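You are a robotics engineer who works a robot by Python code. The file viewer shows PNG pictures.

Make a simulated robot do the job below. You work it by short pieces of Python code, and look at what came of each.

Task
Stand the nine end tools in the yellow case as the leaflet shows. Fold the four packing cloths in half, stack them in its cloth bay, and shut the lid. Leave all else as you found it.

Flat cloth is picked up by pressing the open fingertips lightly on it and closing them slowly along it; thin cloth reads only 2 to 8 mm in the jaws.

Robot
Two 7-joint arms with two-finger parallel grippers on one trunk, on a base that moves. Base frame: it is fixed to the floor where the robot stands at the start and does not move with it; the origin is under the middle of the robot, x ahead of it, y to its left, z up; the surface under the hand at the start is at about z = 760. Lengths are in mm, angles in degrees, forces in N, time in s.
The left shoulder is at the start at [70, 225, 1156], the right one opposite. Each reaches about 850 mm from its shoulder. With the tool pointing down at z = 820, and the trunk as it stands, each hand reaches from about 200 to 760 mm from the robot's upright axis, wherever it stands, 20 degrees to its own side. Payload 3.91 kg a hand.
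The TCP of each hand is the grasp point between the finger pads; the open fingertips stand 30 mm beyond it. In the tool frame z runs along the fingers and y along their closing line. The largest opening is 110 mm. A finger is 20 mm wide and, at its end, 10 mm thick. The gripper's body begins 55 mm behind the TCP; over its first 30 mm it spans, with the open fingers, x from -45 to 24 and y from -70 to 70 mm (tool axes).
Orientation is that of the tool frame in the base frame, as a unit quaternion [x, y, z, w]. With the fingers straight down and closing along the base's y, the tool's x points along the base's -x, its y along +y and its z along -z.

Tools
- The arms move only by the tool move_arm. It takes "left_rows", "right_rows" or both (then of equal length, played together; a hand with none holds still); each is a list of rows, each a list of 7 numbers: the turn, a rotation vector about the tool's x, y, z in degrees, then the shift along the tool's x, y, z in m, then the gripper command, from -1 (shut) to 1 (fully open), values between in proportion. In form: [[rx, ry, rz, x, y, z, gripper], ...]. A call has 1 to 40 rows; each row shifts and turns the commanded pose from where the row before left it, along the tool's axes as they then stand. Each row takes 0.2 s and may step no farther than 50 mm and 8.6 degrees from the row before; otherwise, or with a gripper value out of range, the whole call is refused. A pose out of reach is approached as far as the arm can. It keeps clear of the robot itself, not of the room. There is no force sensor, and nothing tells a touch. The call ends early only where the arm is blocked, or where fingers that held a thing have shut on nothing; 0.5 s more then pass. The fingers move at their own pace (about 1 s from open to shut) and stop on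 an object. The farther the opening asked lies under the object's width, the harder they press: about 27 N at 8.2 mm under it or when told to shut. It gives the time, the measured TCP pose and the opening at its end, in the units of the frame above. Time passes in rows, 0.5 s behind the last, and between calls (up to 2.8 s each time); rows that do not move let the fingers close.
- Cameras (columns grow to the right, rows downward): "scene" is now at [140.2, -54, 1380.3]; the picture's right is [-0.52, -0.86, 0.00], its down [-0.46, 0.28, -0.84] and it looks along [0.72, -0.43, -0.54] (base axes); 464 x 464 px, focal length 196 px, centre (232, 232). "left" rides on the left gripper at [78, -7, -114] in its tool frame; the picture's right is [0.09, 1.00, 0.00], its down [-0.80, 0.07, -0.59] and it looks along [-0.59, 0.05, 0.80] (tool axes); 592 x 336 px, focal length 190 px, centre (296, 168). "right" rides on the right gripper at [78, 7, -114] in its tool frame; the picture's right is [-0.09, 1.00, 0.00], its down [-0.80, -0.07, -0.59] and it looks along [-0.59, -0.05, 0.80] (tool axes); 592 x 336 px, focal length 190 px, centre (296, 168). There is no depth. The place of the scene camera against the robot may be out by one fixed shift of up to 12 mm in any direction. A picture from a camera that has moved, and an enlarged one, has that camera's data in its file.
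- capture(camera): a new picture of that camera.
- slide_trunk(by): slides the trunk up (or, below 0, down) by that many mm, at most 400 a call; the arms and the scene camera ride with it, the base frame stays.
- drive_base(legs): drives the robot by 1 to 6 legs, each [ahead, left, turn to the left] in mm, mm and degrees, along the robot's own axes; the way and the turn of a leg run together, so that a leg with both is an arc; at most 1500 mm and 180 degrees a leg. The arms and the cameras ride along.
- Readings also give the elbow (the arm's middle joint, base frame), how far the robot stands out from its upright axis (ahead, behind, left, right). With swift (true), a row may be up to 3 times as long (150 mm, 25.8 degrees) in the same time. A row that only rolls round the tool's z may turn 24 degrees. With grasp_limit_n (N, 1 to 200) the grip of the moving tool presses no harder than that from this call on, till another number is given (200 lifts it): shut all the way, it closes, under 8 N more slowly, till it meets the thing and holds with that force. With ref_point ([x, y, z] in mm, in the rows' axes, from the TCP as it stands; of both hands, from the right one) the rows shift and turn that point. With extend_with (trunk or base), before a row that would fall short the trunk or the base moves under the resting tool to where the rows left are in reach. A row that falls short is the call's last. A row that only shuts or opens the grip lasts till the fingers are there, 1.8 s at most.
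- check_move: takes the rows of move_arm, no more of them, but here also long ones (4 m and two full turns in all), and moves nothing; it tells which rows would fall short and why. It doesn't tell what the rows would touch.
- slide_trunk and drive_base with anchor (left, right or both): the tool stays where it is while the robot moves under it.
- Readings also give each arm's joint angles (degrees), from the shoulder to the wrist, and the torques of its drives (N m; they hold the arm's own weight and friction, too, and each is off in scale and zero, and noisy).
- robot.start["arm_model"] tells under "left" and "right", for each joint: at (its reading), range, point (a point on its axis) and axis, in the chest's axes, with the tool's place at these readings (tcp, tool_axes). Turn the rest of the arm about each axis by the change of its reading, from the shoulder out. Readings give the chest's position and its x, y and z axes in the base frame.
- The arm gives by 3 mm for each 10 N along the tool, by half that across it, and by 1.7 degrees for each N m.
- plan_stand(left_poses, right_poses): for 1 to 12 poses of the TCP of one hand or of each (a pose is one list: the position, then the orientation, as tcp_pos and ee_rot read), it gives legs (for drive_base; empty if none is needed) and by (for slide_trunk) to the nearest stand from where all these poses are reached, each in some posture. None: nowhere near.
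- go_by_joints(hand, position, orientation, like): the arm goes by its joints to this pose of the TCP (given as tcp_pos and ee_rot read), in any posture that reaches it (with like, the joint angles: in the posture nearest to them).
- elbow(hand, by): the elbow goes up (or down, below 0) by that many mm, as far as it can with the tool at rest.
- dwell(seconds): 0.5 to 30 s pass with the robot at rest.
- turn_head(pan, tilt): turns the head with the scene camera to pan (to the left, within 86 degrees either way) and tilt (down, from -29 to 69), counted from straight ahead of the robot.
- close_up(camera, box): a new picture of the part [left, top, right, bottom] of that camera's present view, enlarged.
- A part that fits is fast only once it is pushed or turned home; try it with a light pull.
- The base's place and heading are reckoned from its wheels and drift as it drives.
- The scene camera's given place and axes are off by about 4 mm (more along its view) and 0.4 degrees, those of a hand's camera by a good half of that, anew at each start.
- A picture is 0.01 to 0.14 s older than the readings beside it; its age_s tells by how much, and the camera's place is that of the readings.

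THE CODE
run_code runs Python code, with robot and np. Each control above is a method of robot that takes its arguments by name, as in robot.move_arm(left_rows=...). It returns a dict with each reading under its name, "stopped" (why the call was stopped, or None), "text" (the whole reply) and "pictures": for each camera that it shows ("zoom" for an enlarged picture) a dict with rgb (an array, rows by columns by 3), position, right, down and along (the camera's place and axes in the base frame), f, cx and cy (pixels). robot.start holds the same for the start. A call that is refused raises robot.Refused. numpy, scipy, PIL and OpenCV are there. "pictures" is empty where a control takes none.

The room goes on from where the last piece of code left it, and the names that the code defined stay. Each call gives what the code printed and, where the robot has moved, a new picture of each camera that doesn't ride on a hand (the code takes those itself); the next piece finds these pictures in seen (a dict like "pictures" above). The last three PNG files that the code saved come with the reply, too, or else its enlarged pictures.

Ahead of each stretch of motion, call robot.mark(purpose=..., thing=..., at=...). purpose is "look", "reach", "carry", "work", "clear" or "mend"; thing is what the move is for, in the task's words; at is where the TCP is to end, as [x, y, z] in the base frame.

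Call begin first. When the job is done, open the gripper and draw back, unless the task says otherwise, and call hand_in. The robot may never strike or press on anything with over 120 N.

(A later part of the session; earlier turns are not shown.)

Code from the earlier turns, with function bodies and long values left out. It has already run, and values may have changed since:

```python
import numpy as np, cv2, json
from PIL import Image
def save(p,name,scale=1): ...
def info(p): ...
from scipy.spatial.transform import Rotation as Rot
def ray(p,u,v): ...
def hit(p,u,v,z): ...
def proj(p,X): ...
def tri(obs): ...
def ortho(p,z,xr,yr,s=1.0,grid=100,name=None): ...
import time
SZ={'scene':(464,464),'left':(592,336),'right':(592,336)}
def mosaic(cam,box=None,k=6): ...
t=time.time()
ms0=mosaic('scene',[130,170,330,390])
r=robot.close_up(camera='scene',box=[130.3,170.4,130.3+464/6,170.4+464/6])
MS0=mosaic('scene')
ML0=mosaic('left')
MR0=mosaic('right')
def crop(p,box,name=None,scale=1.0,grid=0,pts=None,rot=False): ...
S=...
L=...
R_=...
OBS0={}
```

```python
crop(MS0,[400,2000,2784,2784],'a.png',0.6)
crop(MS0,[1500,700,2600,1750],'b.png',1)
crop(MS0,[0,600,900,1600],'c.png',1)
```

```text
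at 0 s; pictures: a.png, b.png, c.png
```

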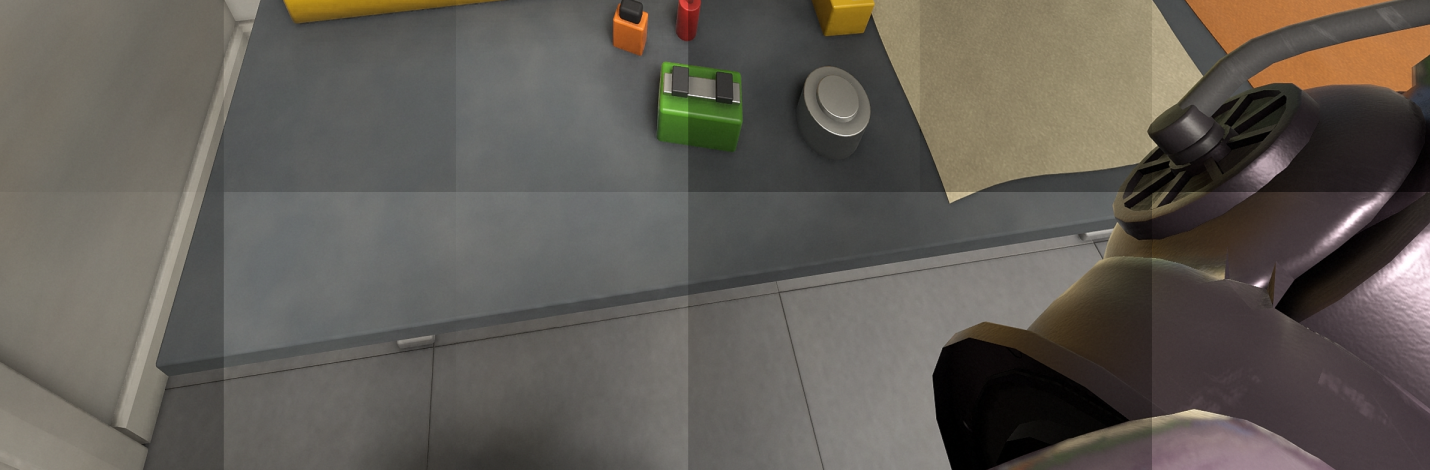

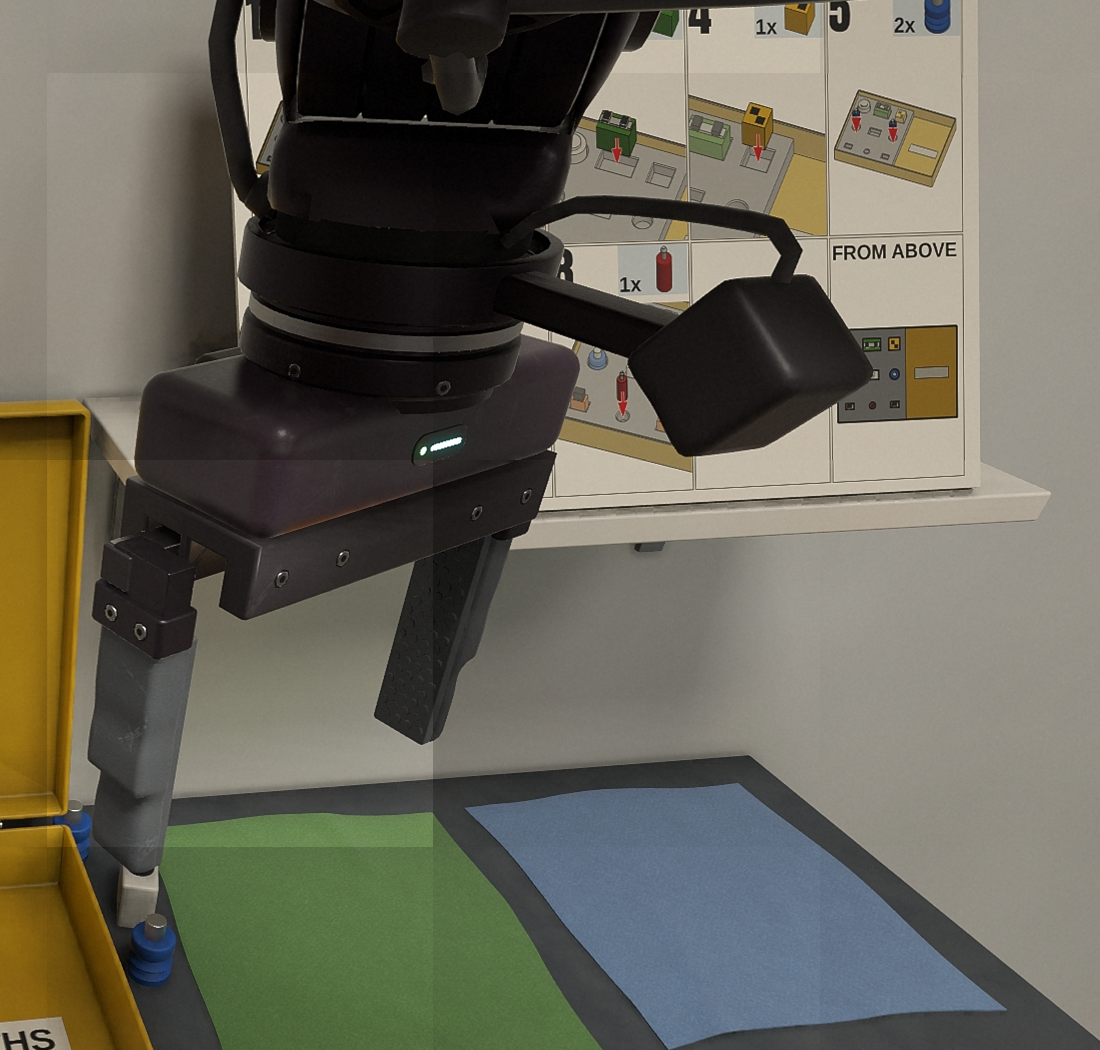

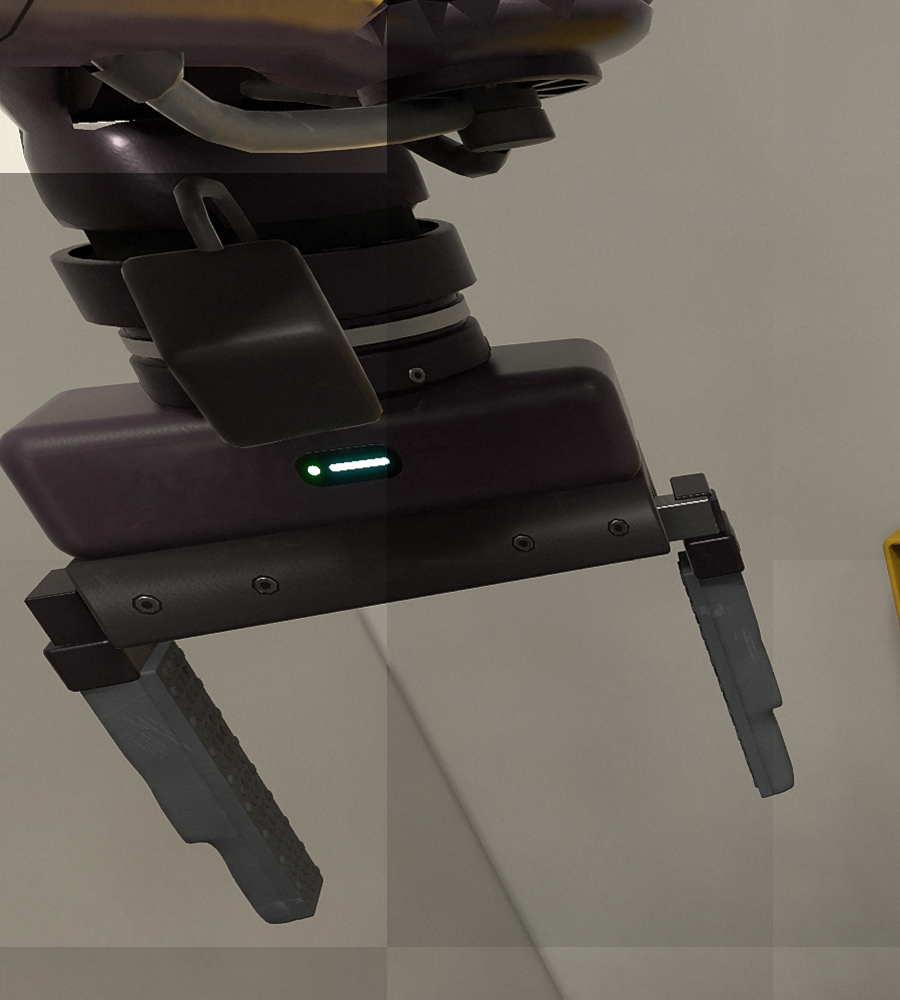

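```python
crop(ML0,[0,600,1600,1800],'a.png',0.8)
crop(MR0,[0,0,1500,2016],'b.png',0.7)
```

```text
at 0 s; pictures: a.png, b.png
```

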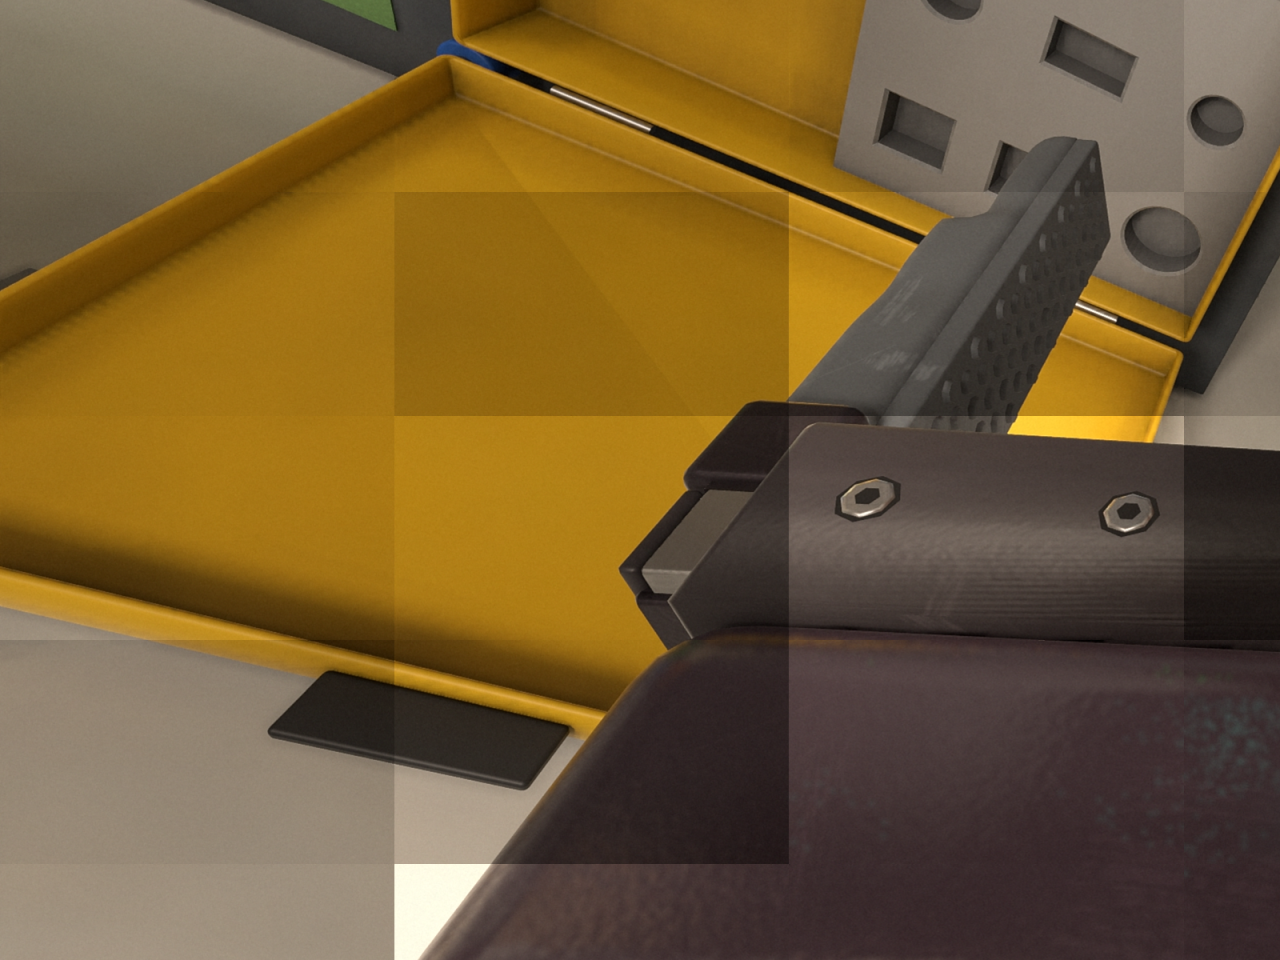

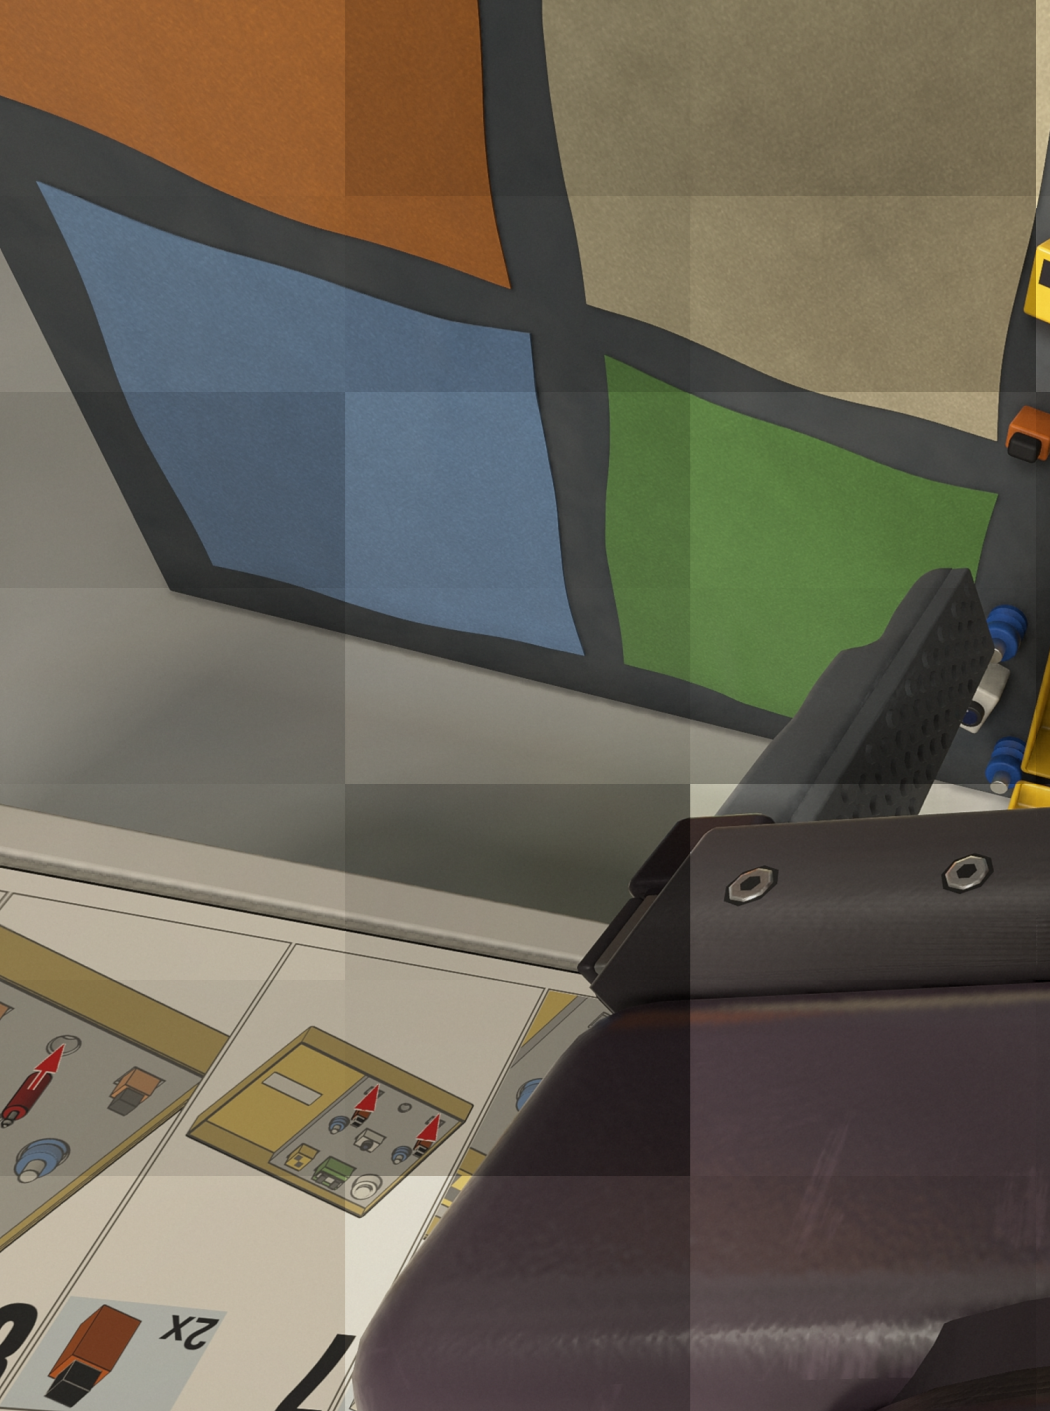

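```python
from scipy.optimize import least_squares
def add(O,p,d,off=(0,0),sc=1.0):
    for k,v in d.items(): O.setdefault(k,[]).append((p,v[0]/sc+off[0],v[1]/sc+off[1]))
add(OBS0,MS0,{'bFL':(465,807),'bFR':(738,783),'bNR':(1007,1009),'bNL':(669,1049),'gFR':(433,812),'tFR':(749,755),'p8BL':(555,497),'p8BR':(693,488),'arrow':(623,416)},(1500,700))
add(OBS0,MR0,{'bNR':(37,181),'bNL':(530,333),'bFL':(584,655),'bFR':(213,565),'gFR':(624,664),'tFR':(171,590),'p8BL':(290,943),'p8BR':(8,892),'arrow':(63,1045)},(0,0),0.7)
add(OBS0,ML0,{'tabTR':(269,733),'tabTL':(525,789),'tabBR':(328,672),'tabBL':(569,728)},(0,600),0.8)
add(OBS0,ms0,{'tabTL':(399,63),'tabTR':(529,58),'tabBL':(402,99),'tabBR':(530,95)})
def corr(p,c):
    q=dict(p); B=np.stack([p['right'],p['down'],p['along']],1)
    U,_,Vt=np.linalg.svd(B); B=U@Vt
    q['position']=np.array(p['position'])+B@c[:3]
    B2=B@Rot.from_rotvec(np.radians(c[3:6])).as_matrix()
    q['right'],q['down'],q['along']=B2.T
    return q
TH=np.radians(-24.2)
def toT(X):
    X=np.asarray(X,float); c,s=np.cos(TH),np.sin(TH)
    return np.stack([c*X[...,0]+s*X[...,1],-s*X[...,0]+c*X[...,1],X[...,2]],-1)
keys=[k for k,o in OBS0.items() if len(o)>1]
X0=np.array([tri(OBS0[k])[0] for k in keys])
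cams=['scene','left','right']
groups=[[k for k in keys if k[:2] in('oR','oL','wT','wB','yT','yB') or k=='foamBR'],[k for k in keys if k[:3]=='lab'],['gcl','bFL','bFR','bNR','bNL','gFR']]
def res(x):
    C={c:x[6*i:6*i+6] for i,c in enumerate(cams)}; P=x[18:].reshape(-1,3); r=[]
    cache={}
    for k,X in zip(keys,P):
        for p,u,v in OBS0[k]:
            if id(p) not in cache: cache[id(p)]=corr(p,C[p['cam']])
            r+=list((proj(cache[id(p)],X)-[u,v])/1.0)
    r+=list(C['scene']/[6,6,8,.3,.3,.3])+list(C['left']/[2,2,2.5,.2,.2,.2])+list(C['right']/[2,2,2.5,.2,.2,.2])
    for g,sg in zip(groups,[0.3,0.3,1.0]):
        z=np.array([P[keys.index(k),2] for k in g]); r+=list((z-z.mean())/sg)
    return np.array(r)
sol=least_squares(res,np.r_[np.zeros(18),X0.ravel()],loss='soft_l1')
np.set_printoptions(precision=2)
print(sol.x[:18].reshape(3,6), np.sqrt(np.mean(sol.fun**2)))
np.set_printoptions(precision=1)
P0=dict(zip(keys,sol.x[18:].reshape(-1,3)))
CAL={c:sol.x[6*i:6*i+6] for i,c in enumerate(cams)}
for k in keys: print(k,P0[k],toT(P0[k]))
```

```text
[[-1.03  4.1   0.12 -0.3  -0.16  0.25]
 [ 0.79 -1.03 -1.42  0.09 -0.03  0.31]
 [-0.74  1.71  1.15 -0.05 -0.12 -0.22]] 0.6029612528516446
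labTL [ 591.6 -314.3  767.1] [668.4 -44.2 767.1]
labTR [ 541.7 -423.   767.1] [ 667.5 -163.8  767.1]
labBR [ 510.3 -408.8  767. ] [ 633.  -163.7  767. ]
labBL [ 560.  -299.9  767. ] [633.7 -44.  767. ]
oRTL [ 533.6 -189.9  796.6] [564.5  45.5 796.6]
oRTR [ 520.2 -219.1  796.6] [564.4  13.4 796.6]
oRBR [ 501.3 -210.8  796.5] [543.6  13.2 796.5]
oRBL [ 514.6 -181.6  796.6] [543.8  45.3 796.6]
wTL [ 663.4 -150.6  796.7] [666.8 134.6 796.7]
wTR [ 642.8 -196.8  796.6] [666.9  84.  796.6]
wBR [ 615.  -184.5  796.5] [636.5  83.8 796.5]
wBL [ 635.1 -139.   796.6] [636.2 133.6 796.6]
yTL [ 720.5 -270.1  796.6] [767.9  49.  796.6]
yTR [ 701.7 -307.7  796.6] [766.2   7.  796.6]
yBR [ 667.3 -291.5  796.5] [728.1   7.6 796.5]
yBL [ 685.2 -253.8  796.5] [729.   49.4 796.5]
oLTL [600.1 -45.  796.6] [565.8 205.  796.6]
oLTR [586.7 -73.7 796.7] [565.3 173.2 796.7]
oLBR [568.  -64.4 796.6] [544.5 174.1 796.6]
oLBL [581.1 -36.1 796.6] [544.8 205.3 796.6]
gcl [ 445.5 -485.8  760.7] [ 605.5 -260.4  760.7]
ychk [ 318.3 -403.4  805.6] [ 455.7 -237.5  805.6]
redtop [ 375.6 -282.2  823.8] [ 458.3 -103.4  823.8]
greytop [ 261.3 -332.6  804.8] [ 374.7 -196.3  804.8]
cFL [556.8   3.3 820.5] [506.5 231.3 820.5]
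cFR [ 379.9 -381.9  822.3] [ 503.  -192.7  822.3]
cBR [ 645.9 -503.6  821.9] [ 795.5 -194.6  821.9]
cBL [ 817.8 -116.   827.2] [793.5 229.4 827.2]
foamBR [ 721.5 -337.4  796.6] [796.4 -12.  796.6]
blue1 [ 547.1 -504.7  810.2] [ 705.9 -236.   810.2]
blue2 [ 668.8 -531.5  815. ] [ 827.9 -210.6  815. ]
or1 [ 391.9 -235.9  816.4] [454.1 -54.5 816.4]
or2 [ 399.7 -443.6  816.2] [ 546.4 -240.7  816.2]
h1 [ 671.  -464.8  823.1] [ 802.6 -148.9  823.1]
h2 [ 691.9 -418.3  823.9] [802.5 -97.9 823.9]
lidBR [ 655.7 -509.5  827. ] [ 806.9 -195.9  827. ]
lidBL [ 828.8 -121.5  831. ] [805.8 228.9 831. ]
white [ 598.8 -538.5  810.9] [ 766.9 -245.7  810.9]
bFL [ 547.9 -850.5  761.5] [ 848.4 -551.1  761.5]
bFR [  448.7 -1078.3   761.4] [ 851.3 -799.6  761.4]
bNR [ 219.1 -974.9  761.5] [ 599.5 -799.4  761.5]
bNL [ 318.2 -747.2  761.5] [ 596.6 -551.1  761.5]
gFR [ 558.6 -823.3  761.4] [ 847.  -522.   761.4]
tFR [  463.8 -1121.9   765. ] [ 882.9 -833.2  765. ]
p8BL [ 452.3 -649.4 1122.2] [ 678.8 -407.  1122.2]
p8BR [ 412.5 -704.2 1129.2] [ 664.9 -473.3 1129.2]
arrow [ 438.8 -663.  1167.7] [ 672.  -424.8 1167.7]
tabTR [ 776.  -375.1 1143.6] [ 861.6  -24.  1143.6]
tabTL [ 808.8 -302.8 1144.2] [ 861.9   55.3 1144.2]
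tabBR [ 772.  -372.6 1121.8] [ 856.9  -23.4 1121.8]
tabBL [ 804.  -300.3 1122.3] [ 856.5   55.7 1122.3]
at 0 s; pictures: none, as the robot has not moved
```

```python
def fromT(X):
    X=np.asarray(X,float); c,s=np.cos(TH),np.sin(TH)
    return np.stack([c*X[...,0]-s*X[...,1],s*X[...,0]+c*X[...,1],X[...,2]],-1)
def hitT(p,u,v,axis,val):
    o,d=ray(p,u,v); o=toT(o); d=toT(d); return o+d*(val-o[axis])/d[axis]
cS=corr(MS0,CAL['scene']); cR=corr(MR0,CAL['right']); cL=corr(ML0,CAL['left'])
for w in (885,895,910):
    a=hitT(cS,1585,1097,0,w); print('shelf back left',a,'front right top',hitT(cS,2551,1192,2,a[2]), 'left edge pt',hitT(cS,1625,1150,2,a[2]))
print('table far corner',hitT(cS,2249,1455,2,760),hitT(cR,171/.7,590/.7,2,760))
print('table far left',hitT(cL,1503,1092,2,760))
print('table front',hitT(cR,1830,0,2,760),hitT(cR,2500,315,2,760),hitT(cS,400+157/.6,2000+366/.6,2,760))
for z in (250,300,350,400): print(z,[hit(cR,1200+a,b,z) for a,b in[(890,125),(1085,122),(1245,0),(700,35)]])
crop(MS0,[1500,1000,1750,1300],'a.png',3)
crop(MS0,[2200,500,2784,1400],'b.png',1)
crop(MR0,[1700,0,3552,900],'c.png',0.7)
```

```text
shelf back left [ 885.  -207.1 1115. ] front right top [ 664.  -689.1 1115. ] left edge pt [ 790.3 -206.6 1115. ]
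shelf back left [ 895.  -210.1 1111.5] front right top [ 671.  -698.6 1111.5] left edge pt [ 799.  -209.5 1111.5]
shelf back left [ 910.  -214.5 1106.1] front right top [ 681.5 -712.8 1106.1] left edge pt [ 812.1 -213.9 1106.1]
table far corner [ 888.8 -839.7  760. ] [ 887.9 -839.5  760. ]
table far left [895.6 265.  760. ]
table front [ 297.2 -165.6  760. ] [297.5 124.7 760. ] [297.9 268.2 760. ]
250 [array([244.3, -66.5, 250. ]), array([254.8,  74.4, 250. ]), array([196.5, 172.8, 250. ]), array([ 182.3, -203. ,  250. ])]
300 [array([244.5, -77.5, 300. ]), array([254.5,  56.7, 300. ]), array([199. , 150.4, 300. ]), array([ 185.5, -207.5,  300. ])]
350 [array([244.7, -88.4, 350. ]), array([254.3,  39.1, 350. ]), array([201.5, 128.1, 350. ]), array([ 188.7, -211.9,  350. ])]
400 [array([245. , -99.4, 400. ]), array([254. ,  21.4, 400. ]), array([204. , 105.7, 400. ]), array([ 191.9, -216.4,  400. ])]
at 0 s; pictures: a.png, b.png, c.png
```

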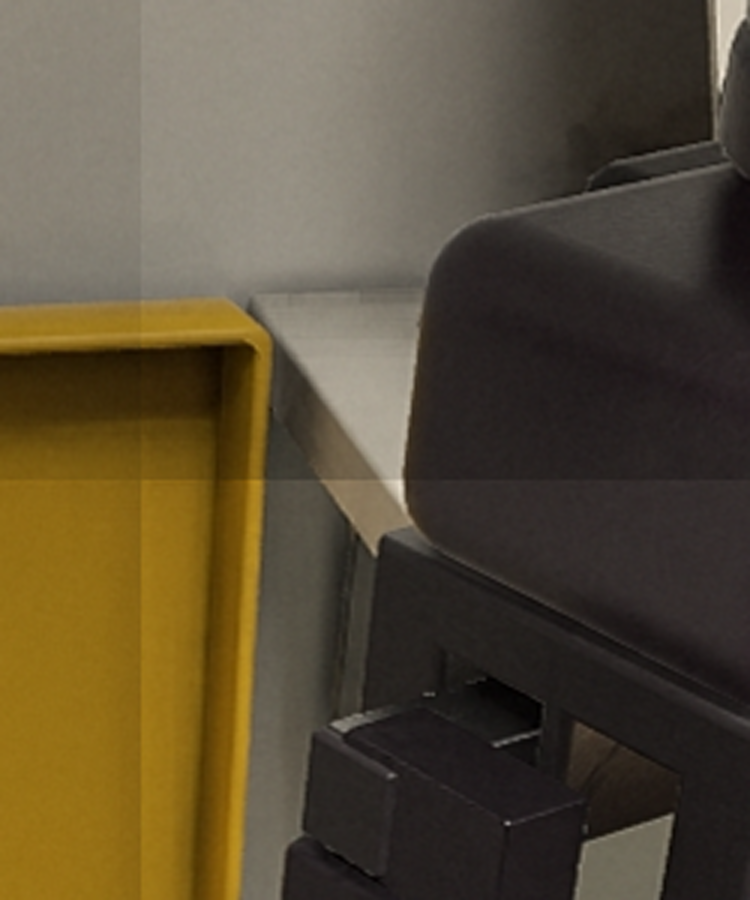

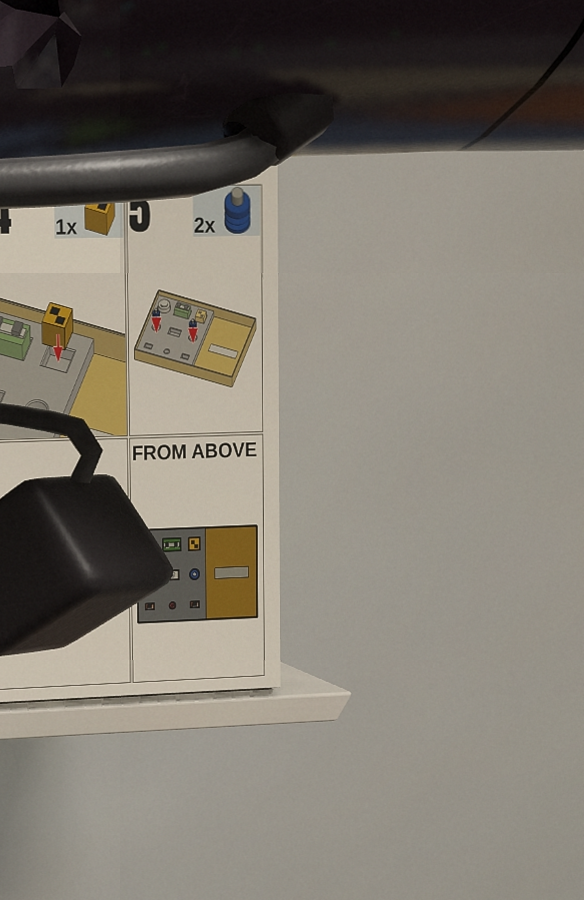

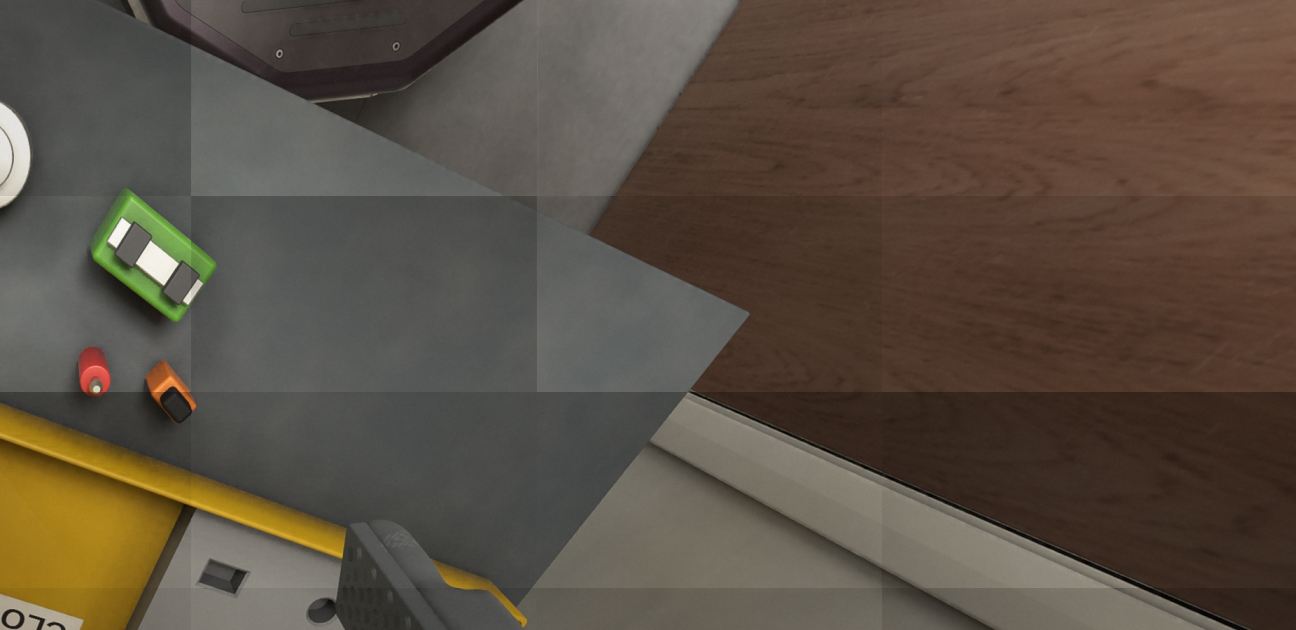

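```python
AM=robot.start['arm_model']
class Arm:
    def __init__(s,h):
        m=AM[h]; s.h=h; s.at=np.array(m['at']); s.rng=np.array(m['range']); s.pt=np.array(m['point']); s.ax=np.array(m['axis']); s.ax/=np.linalg.norm(s.ax,axis=1)[:,None]
        s.tcp=np.array(m['tcp']); A=np.array(m['tool_axes']).T; U,_,Vt=np.linalg.svd(A); s.R0=U@Vt
        s.K=[np.array([[0,-a[2],a[1]],[a[2],0,-a[0]],[-a[1],a[0],0]]) for a in s.ax]
    def fk(s,q):
        R=np.eye(3); t=np.zeros(3); P=[];A=[];Ts=[]
        d=np.radians(np.asarray(q)-s.at)
        for i in range(7):
            P.append(R@s.pt[i]+t); A.append(R@s.ax[i])
            K=s.K[i]; Ri=np.eye(3)+np.sin(d[i])*K+(1-np.cos(d[i]))*K@K
            t=t+R@(s.pt[i]-Ri@s.pt[i]); R=R@Ri; Ts.append((R,t))
        return R@s.tcp+t, R@s.R0, np.array(P), np.array(A)
    def ik(s,p,R,q0,iters=60,margin=3,wn=0.0):
        q=np.array(q0,float); lo=s.rng[:,0]+margin; hi=s.rng[:,1]-margin
        for it in range(iters):
            pp,RR,P,A=s.fk(q)
            e=np.r_[p-pp,200*Rot.from_matrix(R@RR.T).as_rotvec()]
            if np.linalg.norm(e)<0.05: break
            J=np.vstack([np.cross(A,pp-P).T,200*A.T])
            free=np.ones(7,bool)
            for _ in range(3):
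                Jf=J*free
                dq=np.degrees(Jf.T@np.linalg.solve(Jf@Jf.T+ (10**2)*np.eye(6),e))
                bad=((q<=lo+1e-6)&(dq<0))|((q>=hi-1e-6)&(dq>0))
                if not (bad&free).any(): break
                free&=~bad
            m=np.abs(dq).max()
            if m>15: dq*=15/m
            q=np.clip(q+dq,lo,hi)
        return q,np.linalg.norm(e)
ARM={h:Arm(h) for h in('left','right')}
for h in ARM:
    for q in ([0,0,0,0,0,0,0],ARM[h].at):
        p,R,P,A=ARM[h].fk(q); print(h,q,p); print(P); 
        np.set_printoptions(precision=2); print(A,R); np.set_printoptions(precision=1)
print('wall corner',hitT(cL,617*3,272*3,2,0),hitT(cL,705*3,140*3,2,0), hitT(cR,1700+738/.7,0,2,0),hitT(cR,1700+590/.7,235/.7,2,0))
print('bracket',hitT(cS,2150,1250,0,890),hitT(cS,1613,1233,0,890))
```

```text
left [0, 0, 0, 0, 0, 0, 0] [  69.2  225.7 -849.9]
[[  66.5  156.8    0.2]
 [  66.5  226.8    0.2]
 [  66.8  226.6  -89.9]
 [  87.4  226.3 -299.8]
 [  68.3  225.9 -584.8]
 [  68.6  225.8 -659.9]
 [  68.8  225.8 -714.9]]
[[ 0. -1.  0.]
 [ 1.  0.  0.]
 [-0.  0.  1.]
 [ 0. -1.  0.]
 [ 1.  0.  0.]
 [ 0. -1.  0.]
 [-0.  0.  1.]] [[-1. -0.  0.]
 [-0.  1. -0.]
 [-0. -0. -1.]]
left [ 149.6  -12.6 -141.2   60.1  -80.8   80.   138.9] [504.5  17.9  53.9]
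[[ 66.5 156.8   0.2]
 [ 66.5 226.8   0. ]
 [110.7 207.3  76. ]
 [226.  149.7 243. ]
 [447.7 -29.9 256.8]
 [503.4  18.7 243.9]
 [503.7  18.4 188.9]]
[[ 0.   -1.    0.  ]
 [-0.86  0.    0.5 ]
 [-0.49  0.22 -0.84]
 [ 0.63  0.76 -0.17]
 [-0.12 -0.12 -0.99]
 [-0.66  0.75 -0.01]
 [-0.01  0.    1.  ]] [[-1.   -0.    0.01]
 [-0.    1.   -0.  ]
 [-0.01 -0.   -1.  ]]
right [0, 0, 0, 0, 0, 0, 0] [  69.2 -224.4 -849.4]
[[  66.5 -153.2    0.6]
 [  66.5 -223.2    0.7]
 [  66.8 -223.3  -89.3]
 [  87.4 -223.7 -299.3]
 [  68.4 -224.1 -584.4]
 [  68.6 -224.2 -659.4]
 [  68.8 -224.3 -714.4]]
[[ 0. -1.  0.]
 [-1.  0. -0.]
 [ 0. -0. -1.]
 [-0. -1.  0.]
 [-1.  0. -0.]
 [-0. -1.  0.]
 [ 0. -0. -1.]] [[-1.  0.  0.]
 [ 0.  1. -0.]
 [-0. -0. -1.]]
right [ 12.8 145.4  20.2 119.3 -83.8  63.6 127.3] [ 317.8 -298.    31.8]
[[  66.5 -153.2    0.6]
 [  66.5 -223.2    0.7]
 [  49.9 -274.2   73. ]
 [  28.6 -387.4  249.8]
 [ 276.1 -244.7  255. ]
 [ 317.  -298.1  221.8]
 [ 317.2 -298.1  166.8]]
[[ 0.   -1.    0.  ]
 [-0.97 -0.   -0.22]
 [-0.18 -0.57  0.8 ]
 [-0.46  0.77  0.44]
 [ 0.27 -0.35  0.9 ]
 [ 0.8   0.61  0.  ]
 [ 0.    0.   -1.  ]] [[-1. -0.  0.]
 [-0.  1.  0.]
 [-0.  0. -1.]]
wall corner [926.7 595.8   0. ] [402.7 599.9   0. ] [-36.1 585.2   0. ] [225.9 590.    0. ]
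bracket [ 890.  -667.4  970.9] [ 890.  -238.  1011.9]
at 0 s; pictures: none, as the robot has not moved
```

```python
def Rz(a): return Rot.from_euler('z',a,degrees=True).as_matrix()
RD=np.diag([-1.,1,-1])
def Rhand(head,tilt=0,roll=0):
    # head: heading of hand (camera is on the side opposite to it); tilt>0: fingers point forward
    return Rz(head)@Rot.from_euler('x',roll,degrees=True).as_matrix()@Rot.from_euler('y',-tilt,degrees=True).as_matrix()@RD
rng=np.random.default_rng(0)
def sols(h,pT,RT,stand,n=40):
    # stand=(u,v,phi,zchest) in table frame
    Rb=Rz(stand[2]); o=np.array([stand[0],stand[1],stand[3]])+Rb@np.array([3.5,-1.8,0])
    p=Rb.T@(np.asarray(pT,float)-o); R=Rb.T@RT; a=ARM[h]; out=[]
    for i in range(n):
        q0=a.rng[:,0]+(a.rng[:,1]-a.rng[:,0])*rng.uniform(.1,.9,7)
        q,e=a.ik(p,R,q0,iters=50)
        if e<0.5:
            mg=np.minimum(q-a.rng[:,0],a.rng[:,1]-q); P=a.fk(q)[2]@Rb.T+o
            out.append((mg.min(),q,P))
    out.sort(key=lambda t:-t[0]); return out
def tcp_from_tip(tip,R,back=0): return np.asarray(tip,float)-R[:,2]*(30-back)
tests={'grey pick t20':((375,-196,785),Rhand(30,20)),'grey pick t20 h70':((375,-196,785),Rhand(70,20)),'grey place':((748,189,802),Rhand(40,20)),
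'green pick':((390,-93,785),Rhand(-17,20)),'green place':((748,109,802),Rhand(0,20)),'green pick0':((390,-93,785),Rhand(-17,8)),'green place0':((748,109,802),Rhand(0,8)),
'yellow pick':((456,-237,785),Rhand(0,10)),'yellow place':((748,29,802),Rhand(0,10)),
'blue2':((828,-211,790),Rhand(60,30))}
t=time.time()
for k,(tip,R) in tests.items():
    for zc in (1100,1156,1250):
        s=sols('right',tcp_from_tip(tip,R),R,(0,0,24.2,zc),n=25)
        print(k,zc,len(s),'' if not s else (round(s[0][0]),s[0][1].round(),s[0][2][3].round()))
print(time.time()-t)
```

```text
grey pick t20 1100 0 
grey pick t20 1156 0 
grey pick t20 1250 17 (15, array([-42.,   2.,  38., 129., -69., -52.,  40.]), array([  -7., -272., 1017.]))
grey pick t20 h70 1100 0 
grey pick t20 h70 1156 12 (6, array([  94.,  122., -118.,  138.,  -58.,   -8.,   54.]), array([ 136., -476., 1137.]))
grey pick t20 h70 1250 16 (18, array([  57.,  102., -111.,  126.,  -23.,  -11.,   52.]), array([ 242., -464., 1268.]))
grey place 1100 14 (25, array([ 67.,   2., -11.,  29., -47., -70.,  37.]), array([ 418.,  -64., 1004.]))
grey place 1156 14 (23, array([ 62.,   0., -10.,  29., -33., -67.,  24.]), array([ 405.,  -62., 1032.]))
grey place 1250 0 
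green pick 1100 0 
green pick 1156 12 (4, array([ -24.,  -16.,   16.,  140.,  -76., -105.,   92.]), array([  35., -145.,  883.]))
green pick 1250 18 (18, array([-18.,  40., -42., 126.,  61., -84.,  34.]), array([ 178., -367., 1019.]))
green place 1100 14 (30, array([ 58.,   7., -12.,  47., -53., -84.,  81.]), array([410., -95., 962.]))
green place 1156 12 (26, array([ 48.,   3., -13.,  53.,  -9., -83.,  42.]), array([376., -91., 970.]))
green place 1250 15 (27, array([ 56.,   7., -32.,  29., -34., -59.,  75.]), array([ 404.,  -95., 1100.]))
green pick0 1100 0 
green pick0 1156 11 (5, array([  90.,   64., -110.,  136.,  -79.,  -22., -158.]), array([ 399., -354., 1150.]))
green pick0 1250 13 (19, array([-26.,  -4.,  12., 125., -49., -93.,  77.]), array([  46., -208.,  973.]))
green place0 1100 10 (21, array([ 61.,  -1.,  -5.,  40.,   0., -94.,  27.]), array([401., -58., 973.]))
green place0 1156 11 (22, array([ 60.,  -1.,  -5.,  33.,  -1., -86.,  29.]), array([ 399.,  -60., 1023.]))
green place0 1250 0 
yellow pick 1100 9 (10, array([ 24., 111., -42., 134., -60.,  -6., 148.]), array([ 251., -447., 1193.]))
yellow pick 1156 16 (15, array([  82.,  100., -102.,  129.,  -67.,  -19.,  139.]), array([ 248., -463., 1157.]))
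yellow pick 1250 18 (26, array([  76.,   91., -116.,  118.,  -46.,  -24.,  133.]), array([ 289., -446., 1240.]))
yellow place 1100 12 (17, array([  99.,   16., -127.,   39.,  -67.,   24.,  142.]), array([ 449., -120., 1137.]))
yellow place 1156 13 (26, array([ 57.,  11.,  -3.,  38., -58., -83.,  75.]), array([ 416., -124., 1015.]))
yellow place 1250 13 (23, array([ 49.,  -0.,   3.,  36.,  24., -75.,  -1.]), array([ 375.,  -79., 1069.]))
blue2 1100 13 (29, array([ 60.,  26.,  46.,  31., -24., -85., -58.]), array([ 430., -213.,  982.]))
blue2 1156 11 (21, array([ 61.,  25.,  48.,  23.,   4., -78., -86.]), array([ 431., -208., 1040.]))
blue2 1250 0 
6.471288681030273
at 0 s; pictures: none, as the robot has not moved
```

```python
def orthoT(p,z,ur,vr,s=5.0,grid=10,name=None,lab=20):
    us=ur[1]-(np.arange(int((ur[1]-ur[0])*s))+0.5)/s; vs=vr[1]-(np.arange(int((vr[1]-vr[0])*s))+0.5)/s
    U,V=np.meshgrid(us,vs,indexing='ij')
    P=np.stack([U,V,np.full_like(U,z)],-1)
    if not p.get('inT'): P=fromT(P)
    uv=proj(p,P).astype(np.float32)
    im=cv2.remap(np.ascontiguousarray(p['rgb']),uv[...,0]-0.5,uv[...,1]-0.5,cv2.INTER_CUBIC)
    im[((P-np.array(p['position']))@np.array(p['along']))<=0]=0
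    if grid:
        ov=im.copy()
        for x in np.arange(np.ceil(ur[0]/grid)*grid,ur[1],grid):
            r_=int((ur[1]-x)*s); cv2.line(ov,(0,r_),(im.shape[1],r_),(0,255,255),1)
        for y in np.arange(np.ceil(vr[0]/grid)*grid,vr[1],grid):
            c=int((vr[1]-y)*s); cv2.line(ov,(c,0),(c,im.shape[0]),(0,255,255),1)
        im=cv2.addWeighted(im,0.85,ov,0.15,0)
        for x in np.arange(np.ceil(ur[0]/lab)*lab,ur[1],lab): cv2.putText(im,str(int(x)),(2,int((ur[1]-x)*s)+4),0,0.4,(255,255,0),1)
        for y in np.arange(np.ceil(vr[0]/lab)*lab,vr[1],lab): cv2.putText(im,str(int(y)),(int((vr[1]-y)*s)-12,12),0,0.4,(255,255,0),1)
    if name: Image.fromarray(im).save(name)
    return im
orthoT(cR,803,(330,580),(-280,-20),4.5,name='a.png')
orthoT(corr(ms0,CAL['scene']),803,(330,580),(-280,-20),4.5,name='b.png')
orthoT(corr(ms0,CAL['scene']),796.6,(510,810),(-30,250),4,name='c.png')
```

```text
at 0 s; pictures: a.png, b.png, c.png
```

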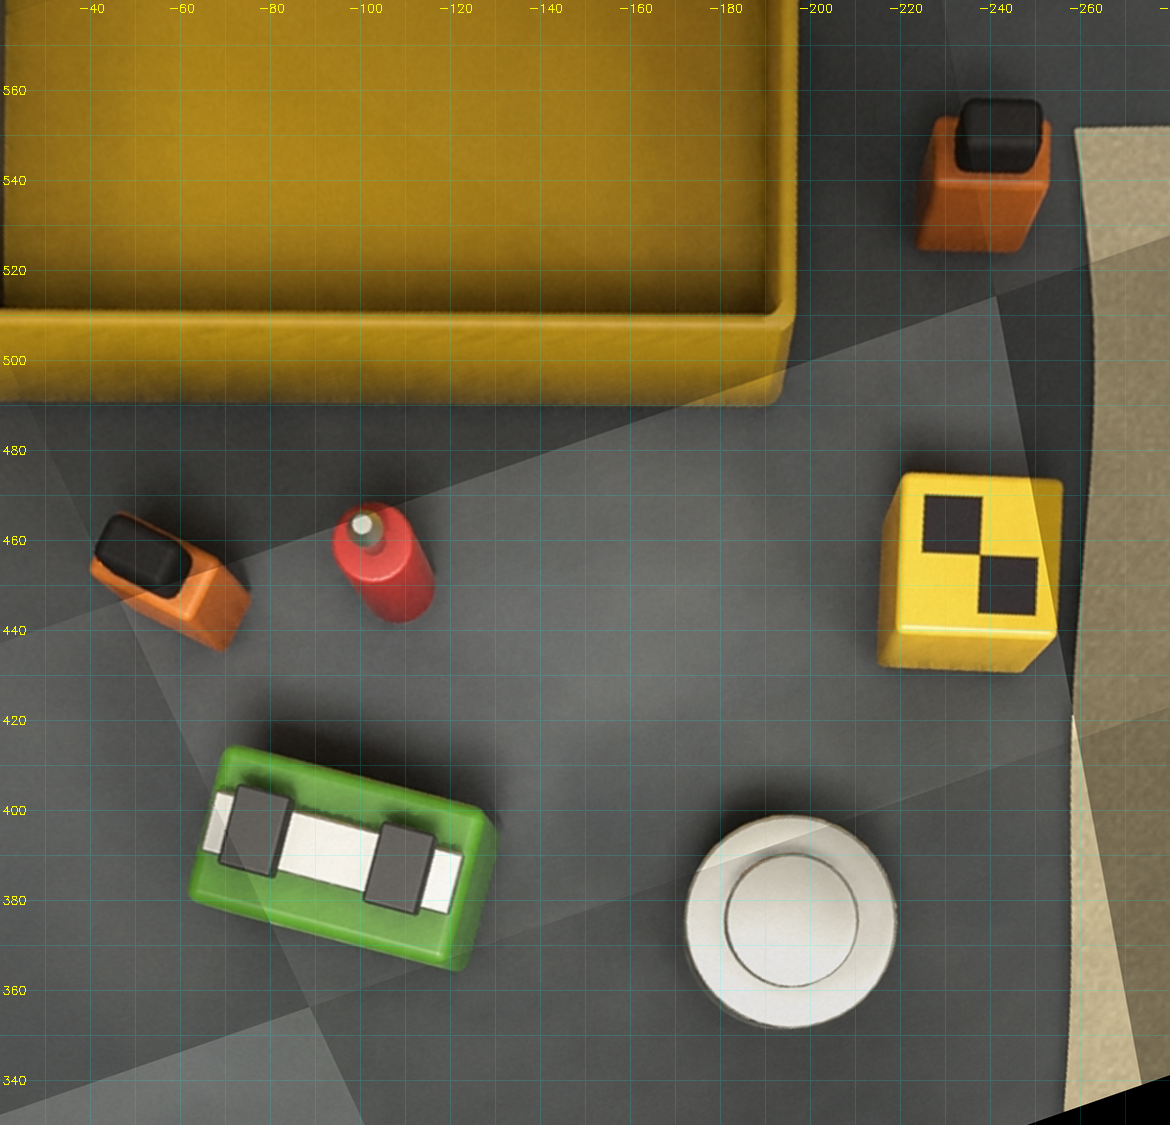

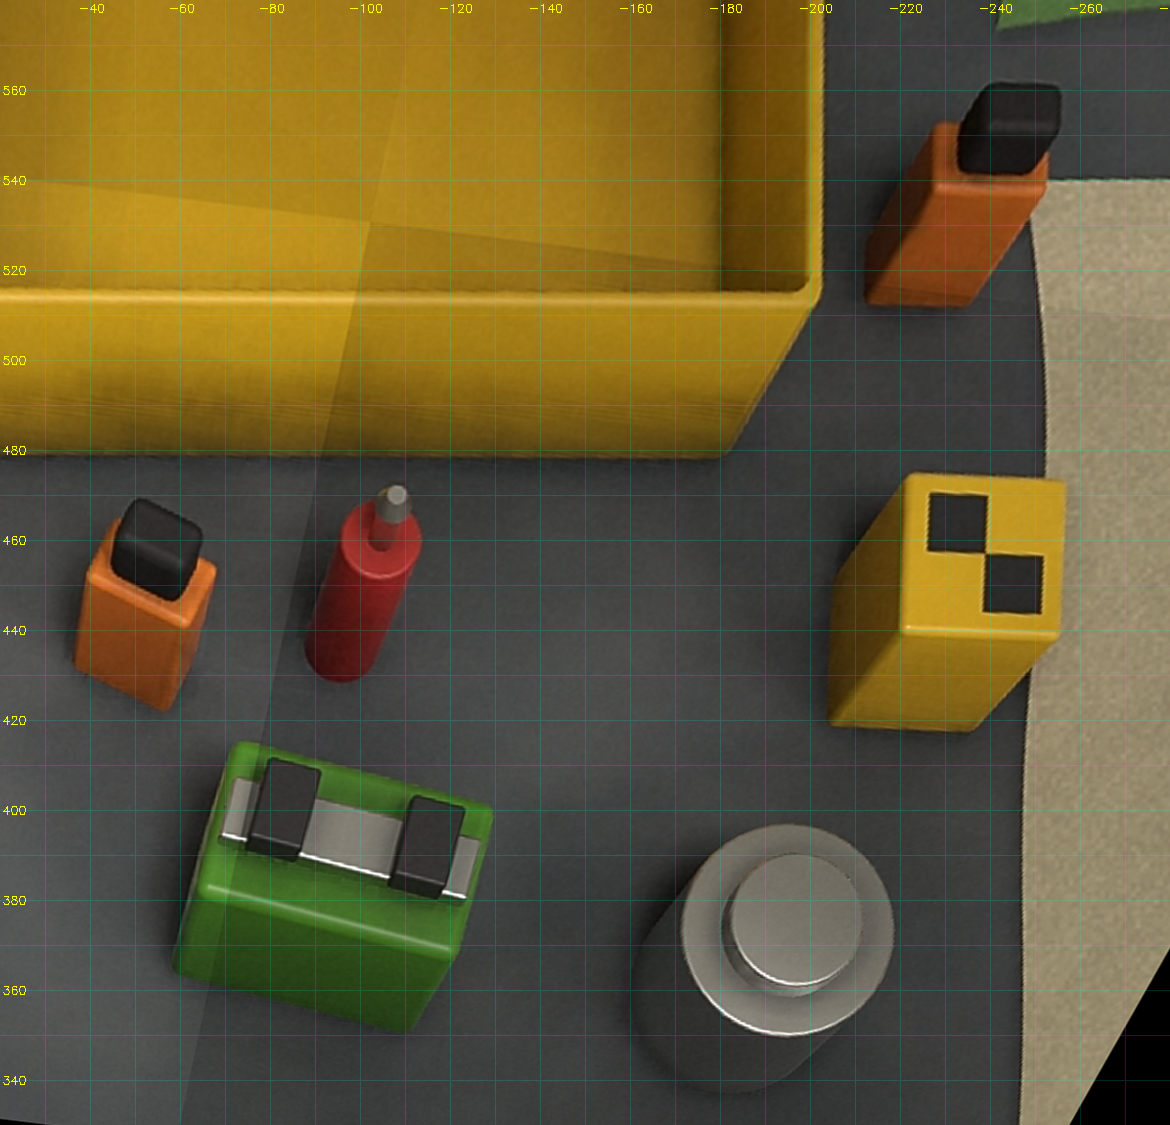

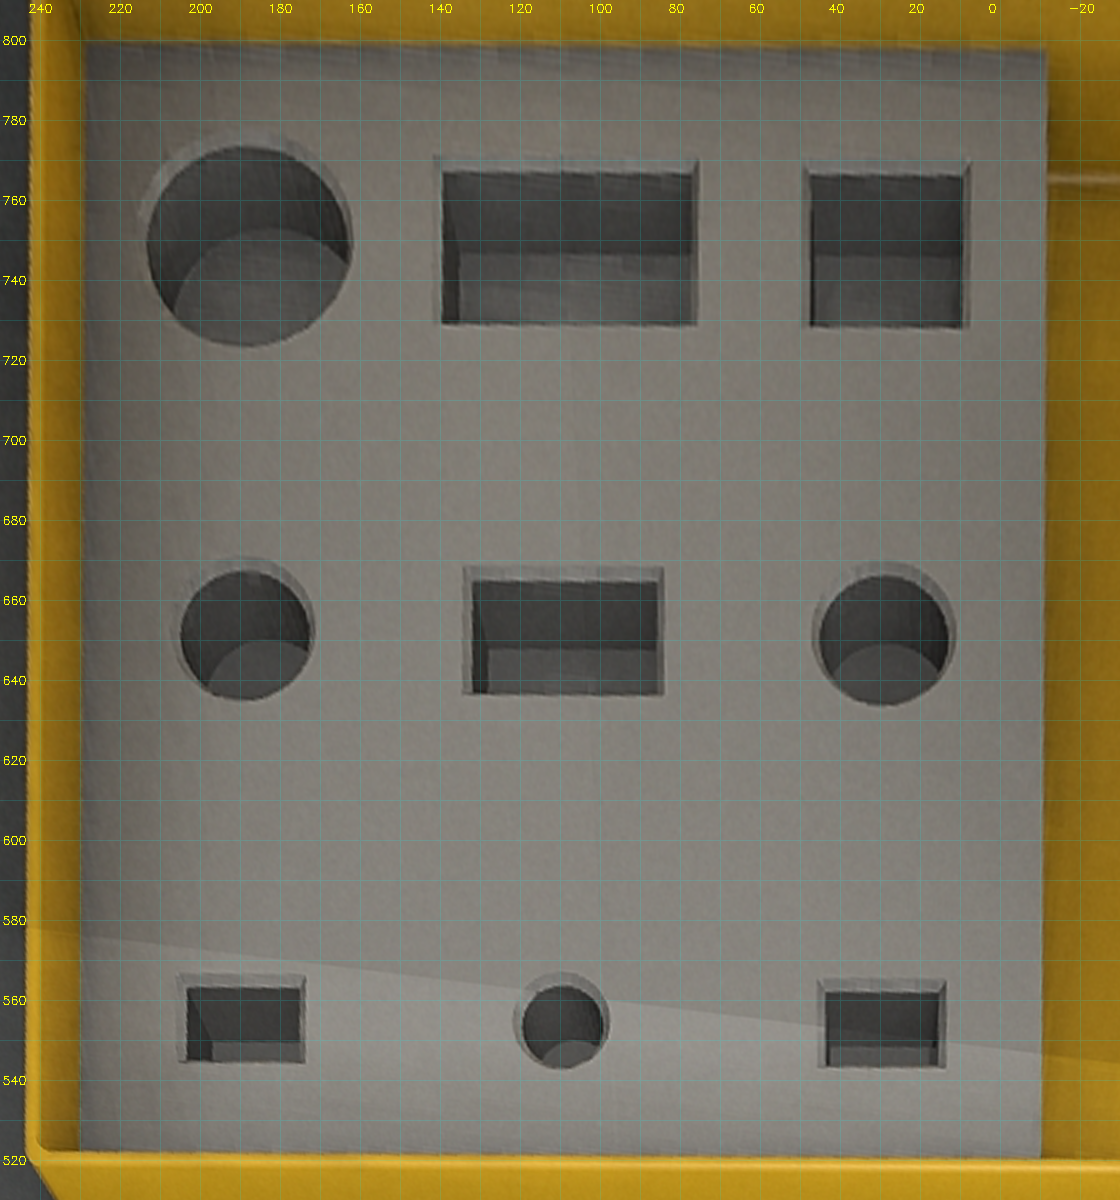

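```python
def ik_opt(a,p,R,q0,n=25):
    q,e=a.ik(p,R,q0,iters=40,margin=1)
    if e>0.5: return q,e,-e
    mid=a.rng.mean(1); half=(a.rng[:,1]-a.rng[:,0])/2
    def cost(q):
        m=np.minimum(q-a.rng[:,0],a.rng[:,1]-q); return np.sum(1/(m+2))
    step=10
    for i in range(n):
        pp,RR,P,A=a.fk(q); J=np.vstack([np.cross(A,pp-P).T,200*A.T]); nv=np.linalg.svd(J)[2][-1]
        best=(cost(q),q)
        for sg in(1,-1):
            q2,e2=a.ik(p,R,q+sg*step*nv,iters=8,margin=1)
            if e2<0.5 and cost(q2)<best[0]: best=(cost(q2),q2)
        if best[1] is q:
            step/=2
            if step<2: break
        q=best[1]
    return q,e,np.minimum(q-a.rng[:,0],a.rng[:,1]-q).min()
def chestT(stand):
    Rb=Rz(stand[2]); return Rb,np.array([stand[0],stand[1],stand[3]])+Rb@np.array([3.5,-1.8,0])
QN=np.array([25,10,0,85,0,-95,0.])
def evalpose(h,tip,R,stand,q0=None):
    Rb,o=chestT(stand); p=Rb.T@(tcp_from_tip(tip,R)-o)
    q,e,m=ik_opt(ARM[h],p,Rb.T@R,QN if q0 is None else q0)
    return q,m,ARM[h].fk(q)[2]@Rb.T+o
def poses(t):
    return {'greyP':((375,-195,786),Rhand(20,t)),'greyS':((750,189,803),Rhand(35,t)),
    'greenP':((390,-96,786),Rhand(-15,t)),'greenS':((749,109,803),Rhand(0,t)),
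    'yelP':((457,-238,786),Rhand(-3,t)),'b2':((828,-211,790),Rhand(65,30)),'wP':((767,-246,786),Rhand(0,t)),'orP':((454,-54,786),Rhand(-25,0)),'bL':((652,189,803),Rhand(35,30))}
t0=time.time(); out=[]
for phi in(10,24.2,35,45):
  for vb in(-100,0,80,160):
    for zc in(1156,1220):
      for t in (20,):
        ms={k:round(evalpose('right',tip,R,(0,vb,phi,zc))[1]) for k,(tip,R) in poses(t).items()}
        out.append((min(ms.values()),phi,vb,zc,t,ms))
out.sort(key=lambda x:-x[0])
for o in out[:14]: print(o)
print(time.time()-t0)
```

```text
(-2, 45, -100, 1220, 20, {'greyP': -2, 'greyS': 32, 'greenP': 9, 'greenS': 36, 'yelP': 10, 'b2': 32, 'wP': 35, 'orP': 9, 'bL': 41})
(-10, 35, -100, 1220, 20, {'greyP': 2, 'greyS': -10, 'greenP': 13, 'greenS': 28, 'yelP': 13, 'b2': 30, 'wP': 36, 'orP': 8, 'bL': 33})
(-12, 24.2, 0, 1156, 20, {'greyP': -12, 'greyS': 20, 'greenP': 2, 'greenS': 25, 'yelP': 9, 'b2': -2, 'wP': 30, 'orP': -11, 'bL': 28})
(-20, 35, 0, 1156, 20, {'greyP': -20, 'greyS': 27, 'greenP': -16, 'greenS': 26, 'yelP': 7, 'b2': 28, 'wP': 27, 'orP': -8, 'bL': 26})
(-20, 35, 0, 1220, 20, {'greyP': -20, 'greyS': 31, 'greenP': 6, 'greenS': 34, 'yelP': 1, 'b2': -1, 'wP': 37, 'orP': 9, 'bL': 41})
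(-21, 45, 80, 1220, 20, {'greyP': 1, 'greyS': 33, 'greenP': 2, 'greenS': 31, 'yelP': 9, 'b2': -21, 'wP': 36, 'orP': 9, 'bL': 39})
(-22, 24.2, 0, 1220, 20, {'greyP': -9, 'greyS': 17, 'greenP': 11, 'greenS': 26, 'yelP': 5, 'b2': -22, 'wP': 39, 'orP': 8, 'bL': 35})
(-26, 24.2, 80, 1156, 20, {'greyP': 3, 'greyS': 25, 'greenP': -7, 'greenS': 28, 'yelP': 14, 'b2': -26, 'wP': 31, 'orP': -10, 'bL': 24})
(-27, 35, 80, 1156, 20, {'greyP': 2, 'greyS': 27, 'greenP': -27, 'greenS': 24, 'yelP': 12, 'b2': -18, 'wP': 29, 'orP': -7, 'bL': 20})
(-28, 35, 80, 1220, 20, {'greyP': -2, 'greyS': 32, 'greenP': 3, 'greenS': 33, 'yelP': 7, 'b2': -28, 'wP': 38, 'orP': 9, 'bL': 36})
(-31, 45, 0, 1220, 20, {'greyP': -31, 'greyS': 32, 'greenP': 3, 'greenS': 32, 'yelP': 1, 'b2': 23, 'wP': 35, 'orP': 10, 'bL': 36})
(-32, 24.2, -100, 1156, 20, {'greyP': -10, 'greyS': -32, 'greenP': 7, 'greenS': 5, 'yelP': 8, 'b2': 26, 'wP': 30, 'orP': -11, 'bL': 22})
(-33, 35, -100, 1156, 20, {'greyP': -33, 'greyS': 22, 'greenP': 4, 'greenS': 28, 'yelP': 3, 'b2': 28, 'wP': 27, 'orP': -12, 'bL': 28})
(-35, 45, 80, 1156, 20, {'greyP': -12, 'greyS': 24, 'greenP': -35, 'greenS': 22, 'yelP': 12, 'b2': -1, 'wP': 27, 'orP': -4, 'bL': 18})
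2.5131986141204834
at 0 s; pictures: none, as the robot has not moved
```

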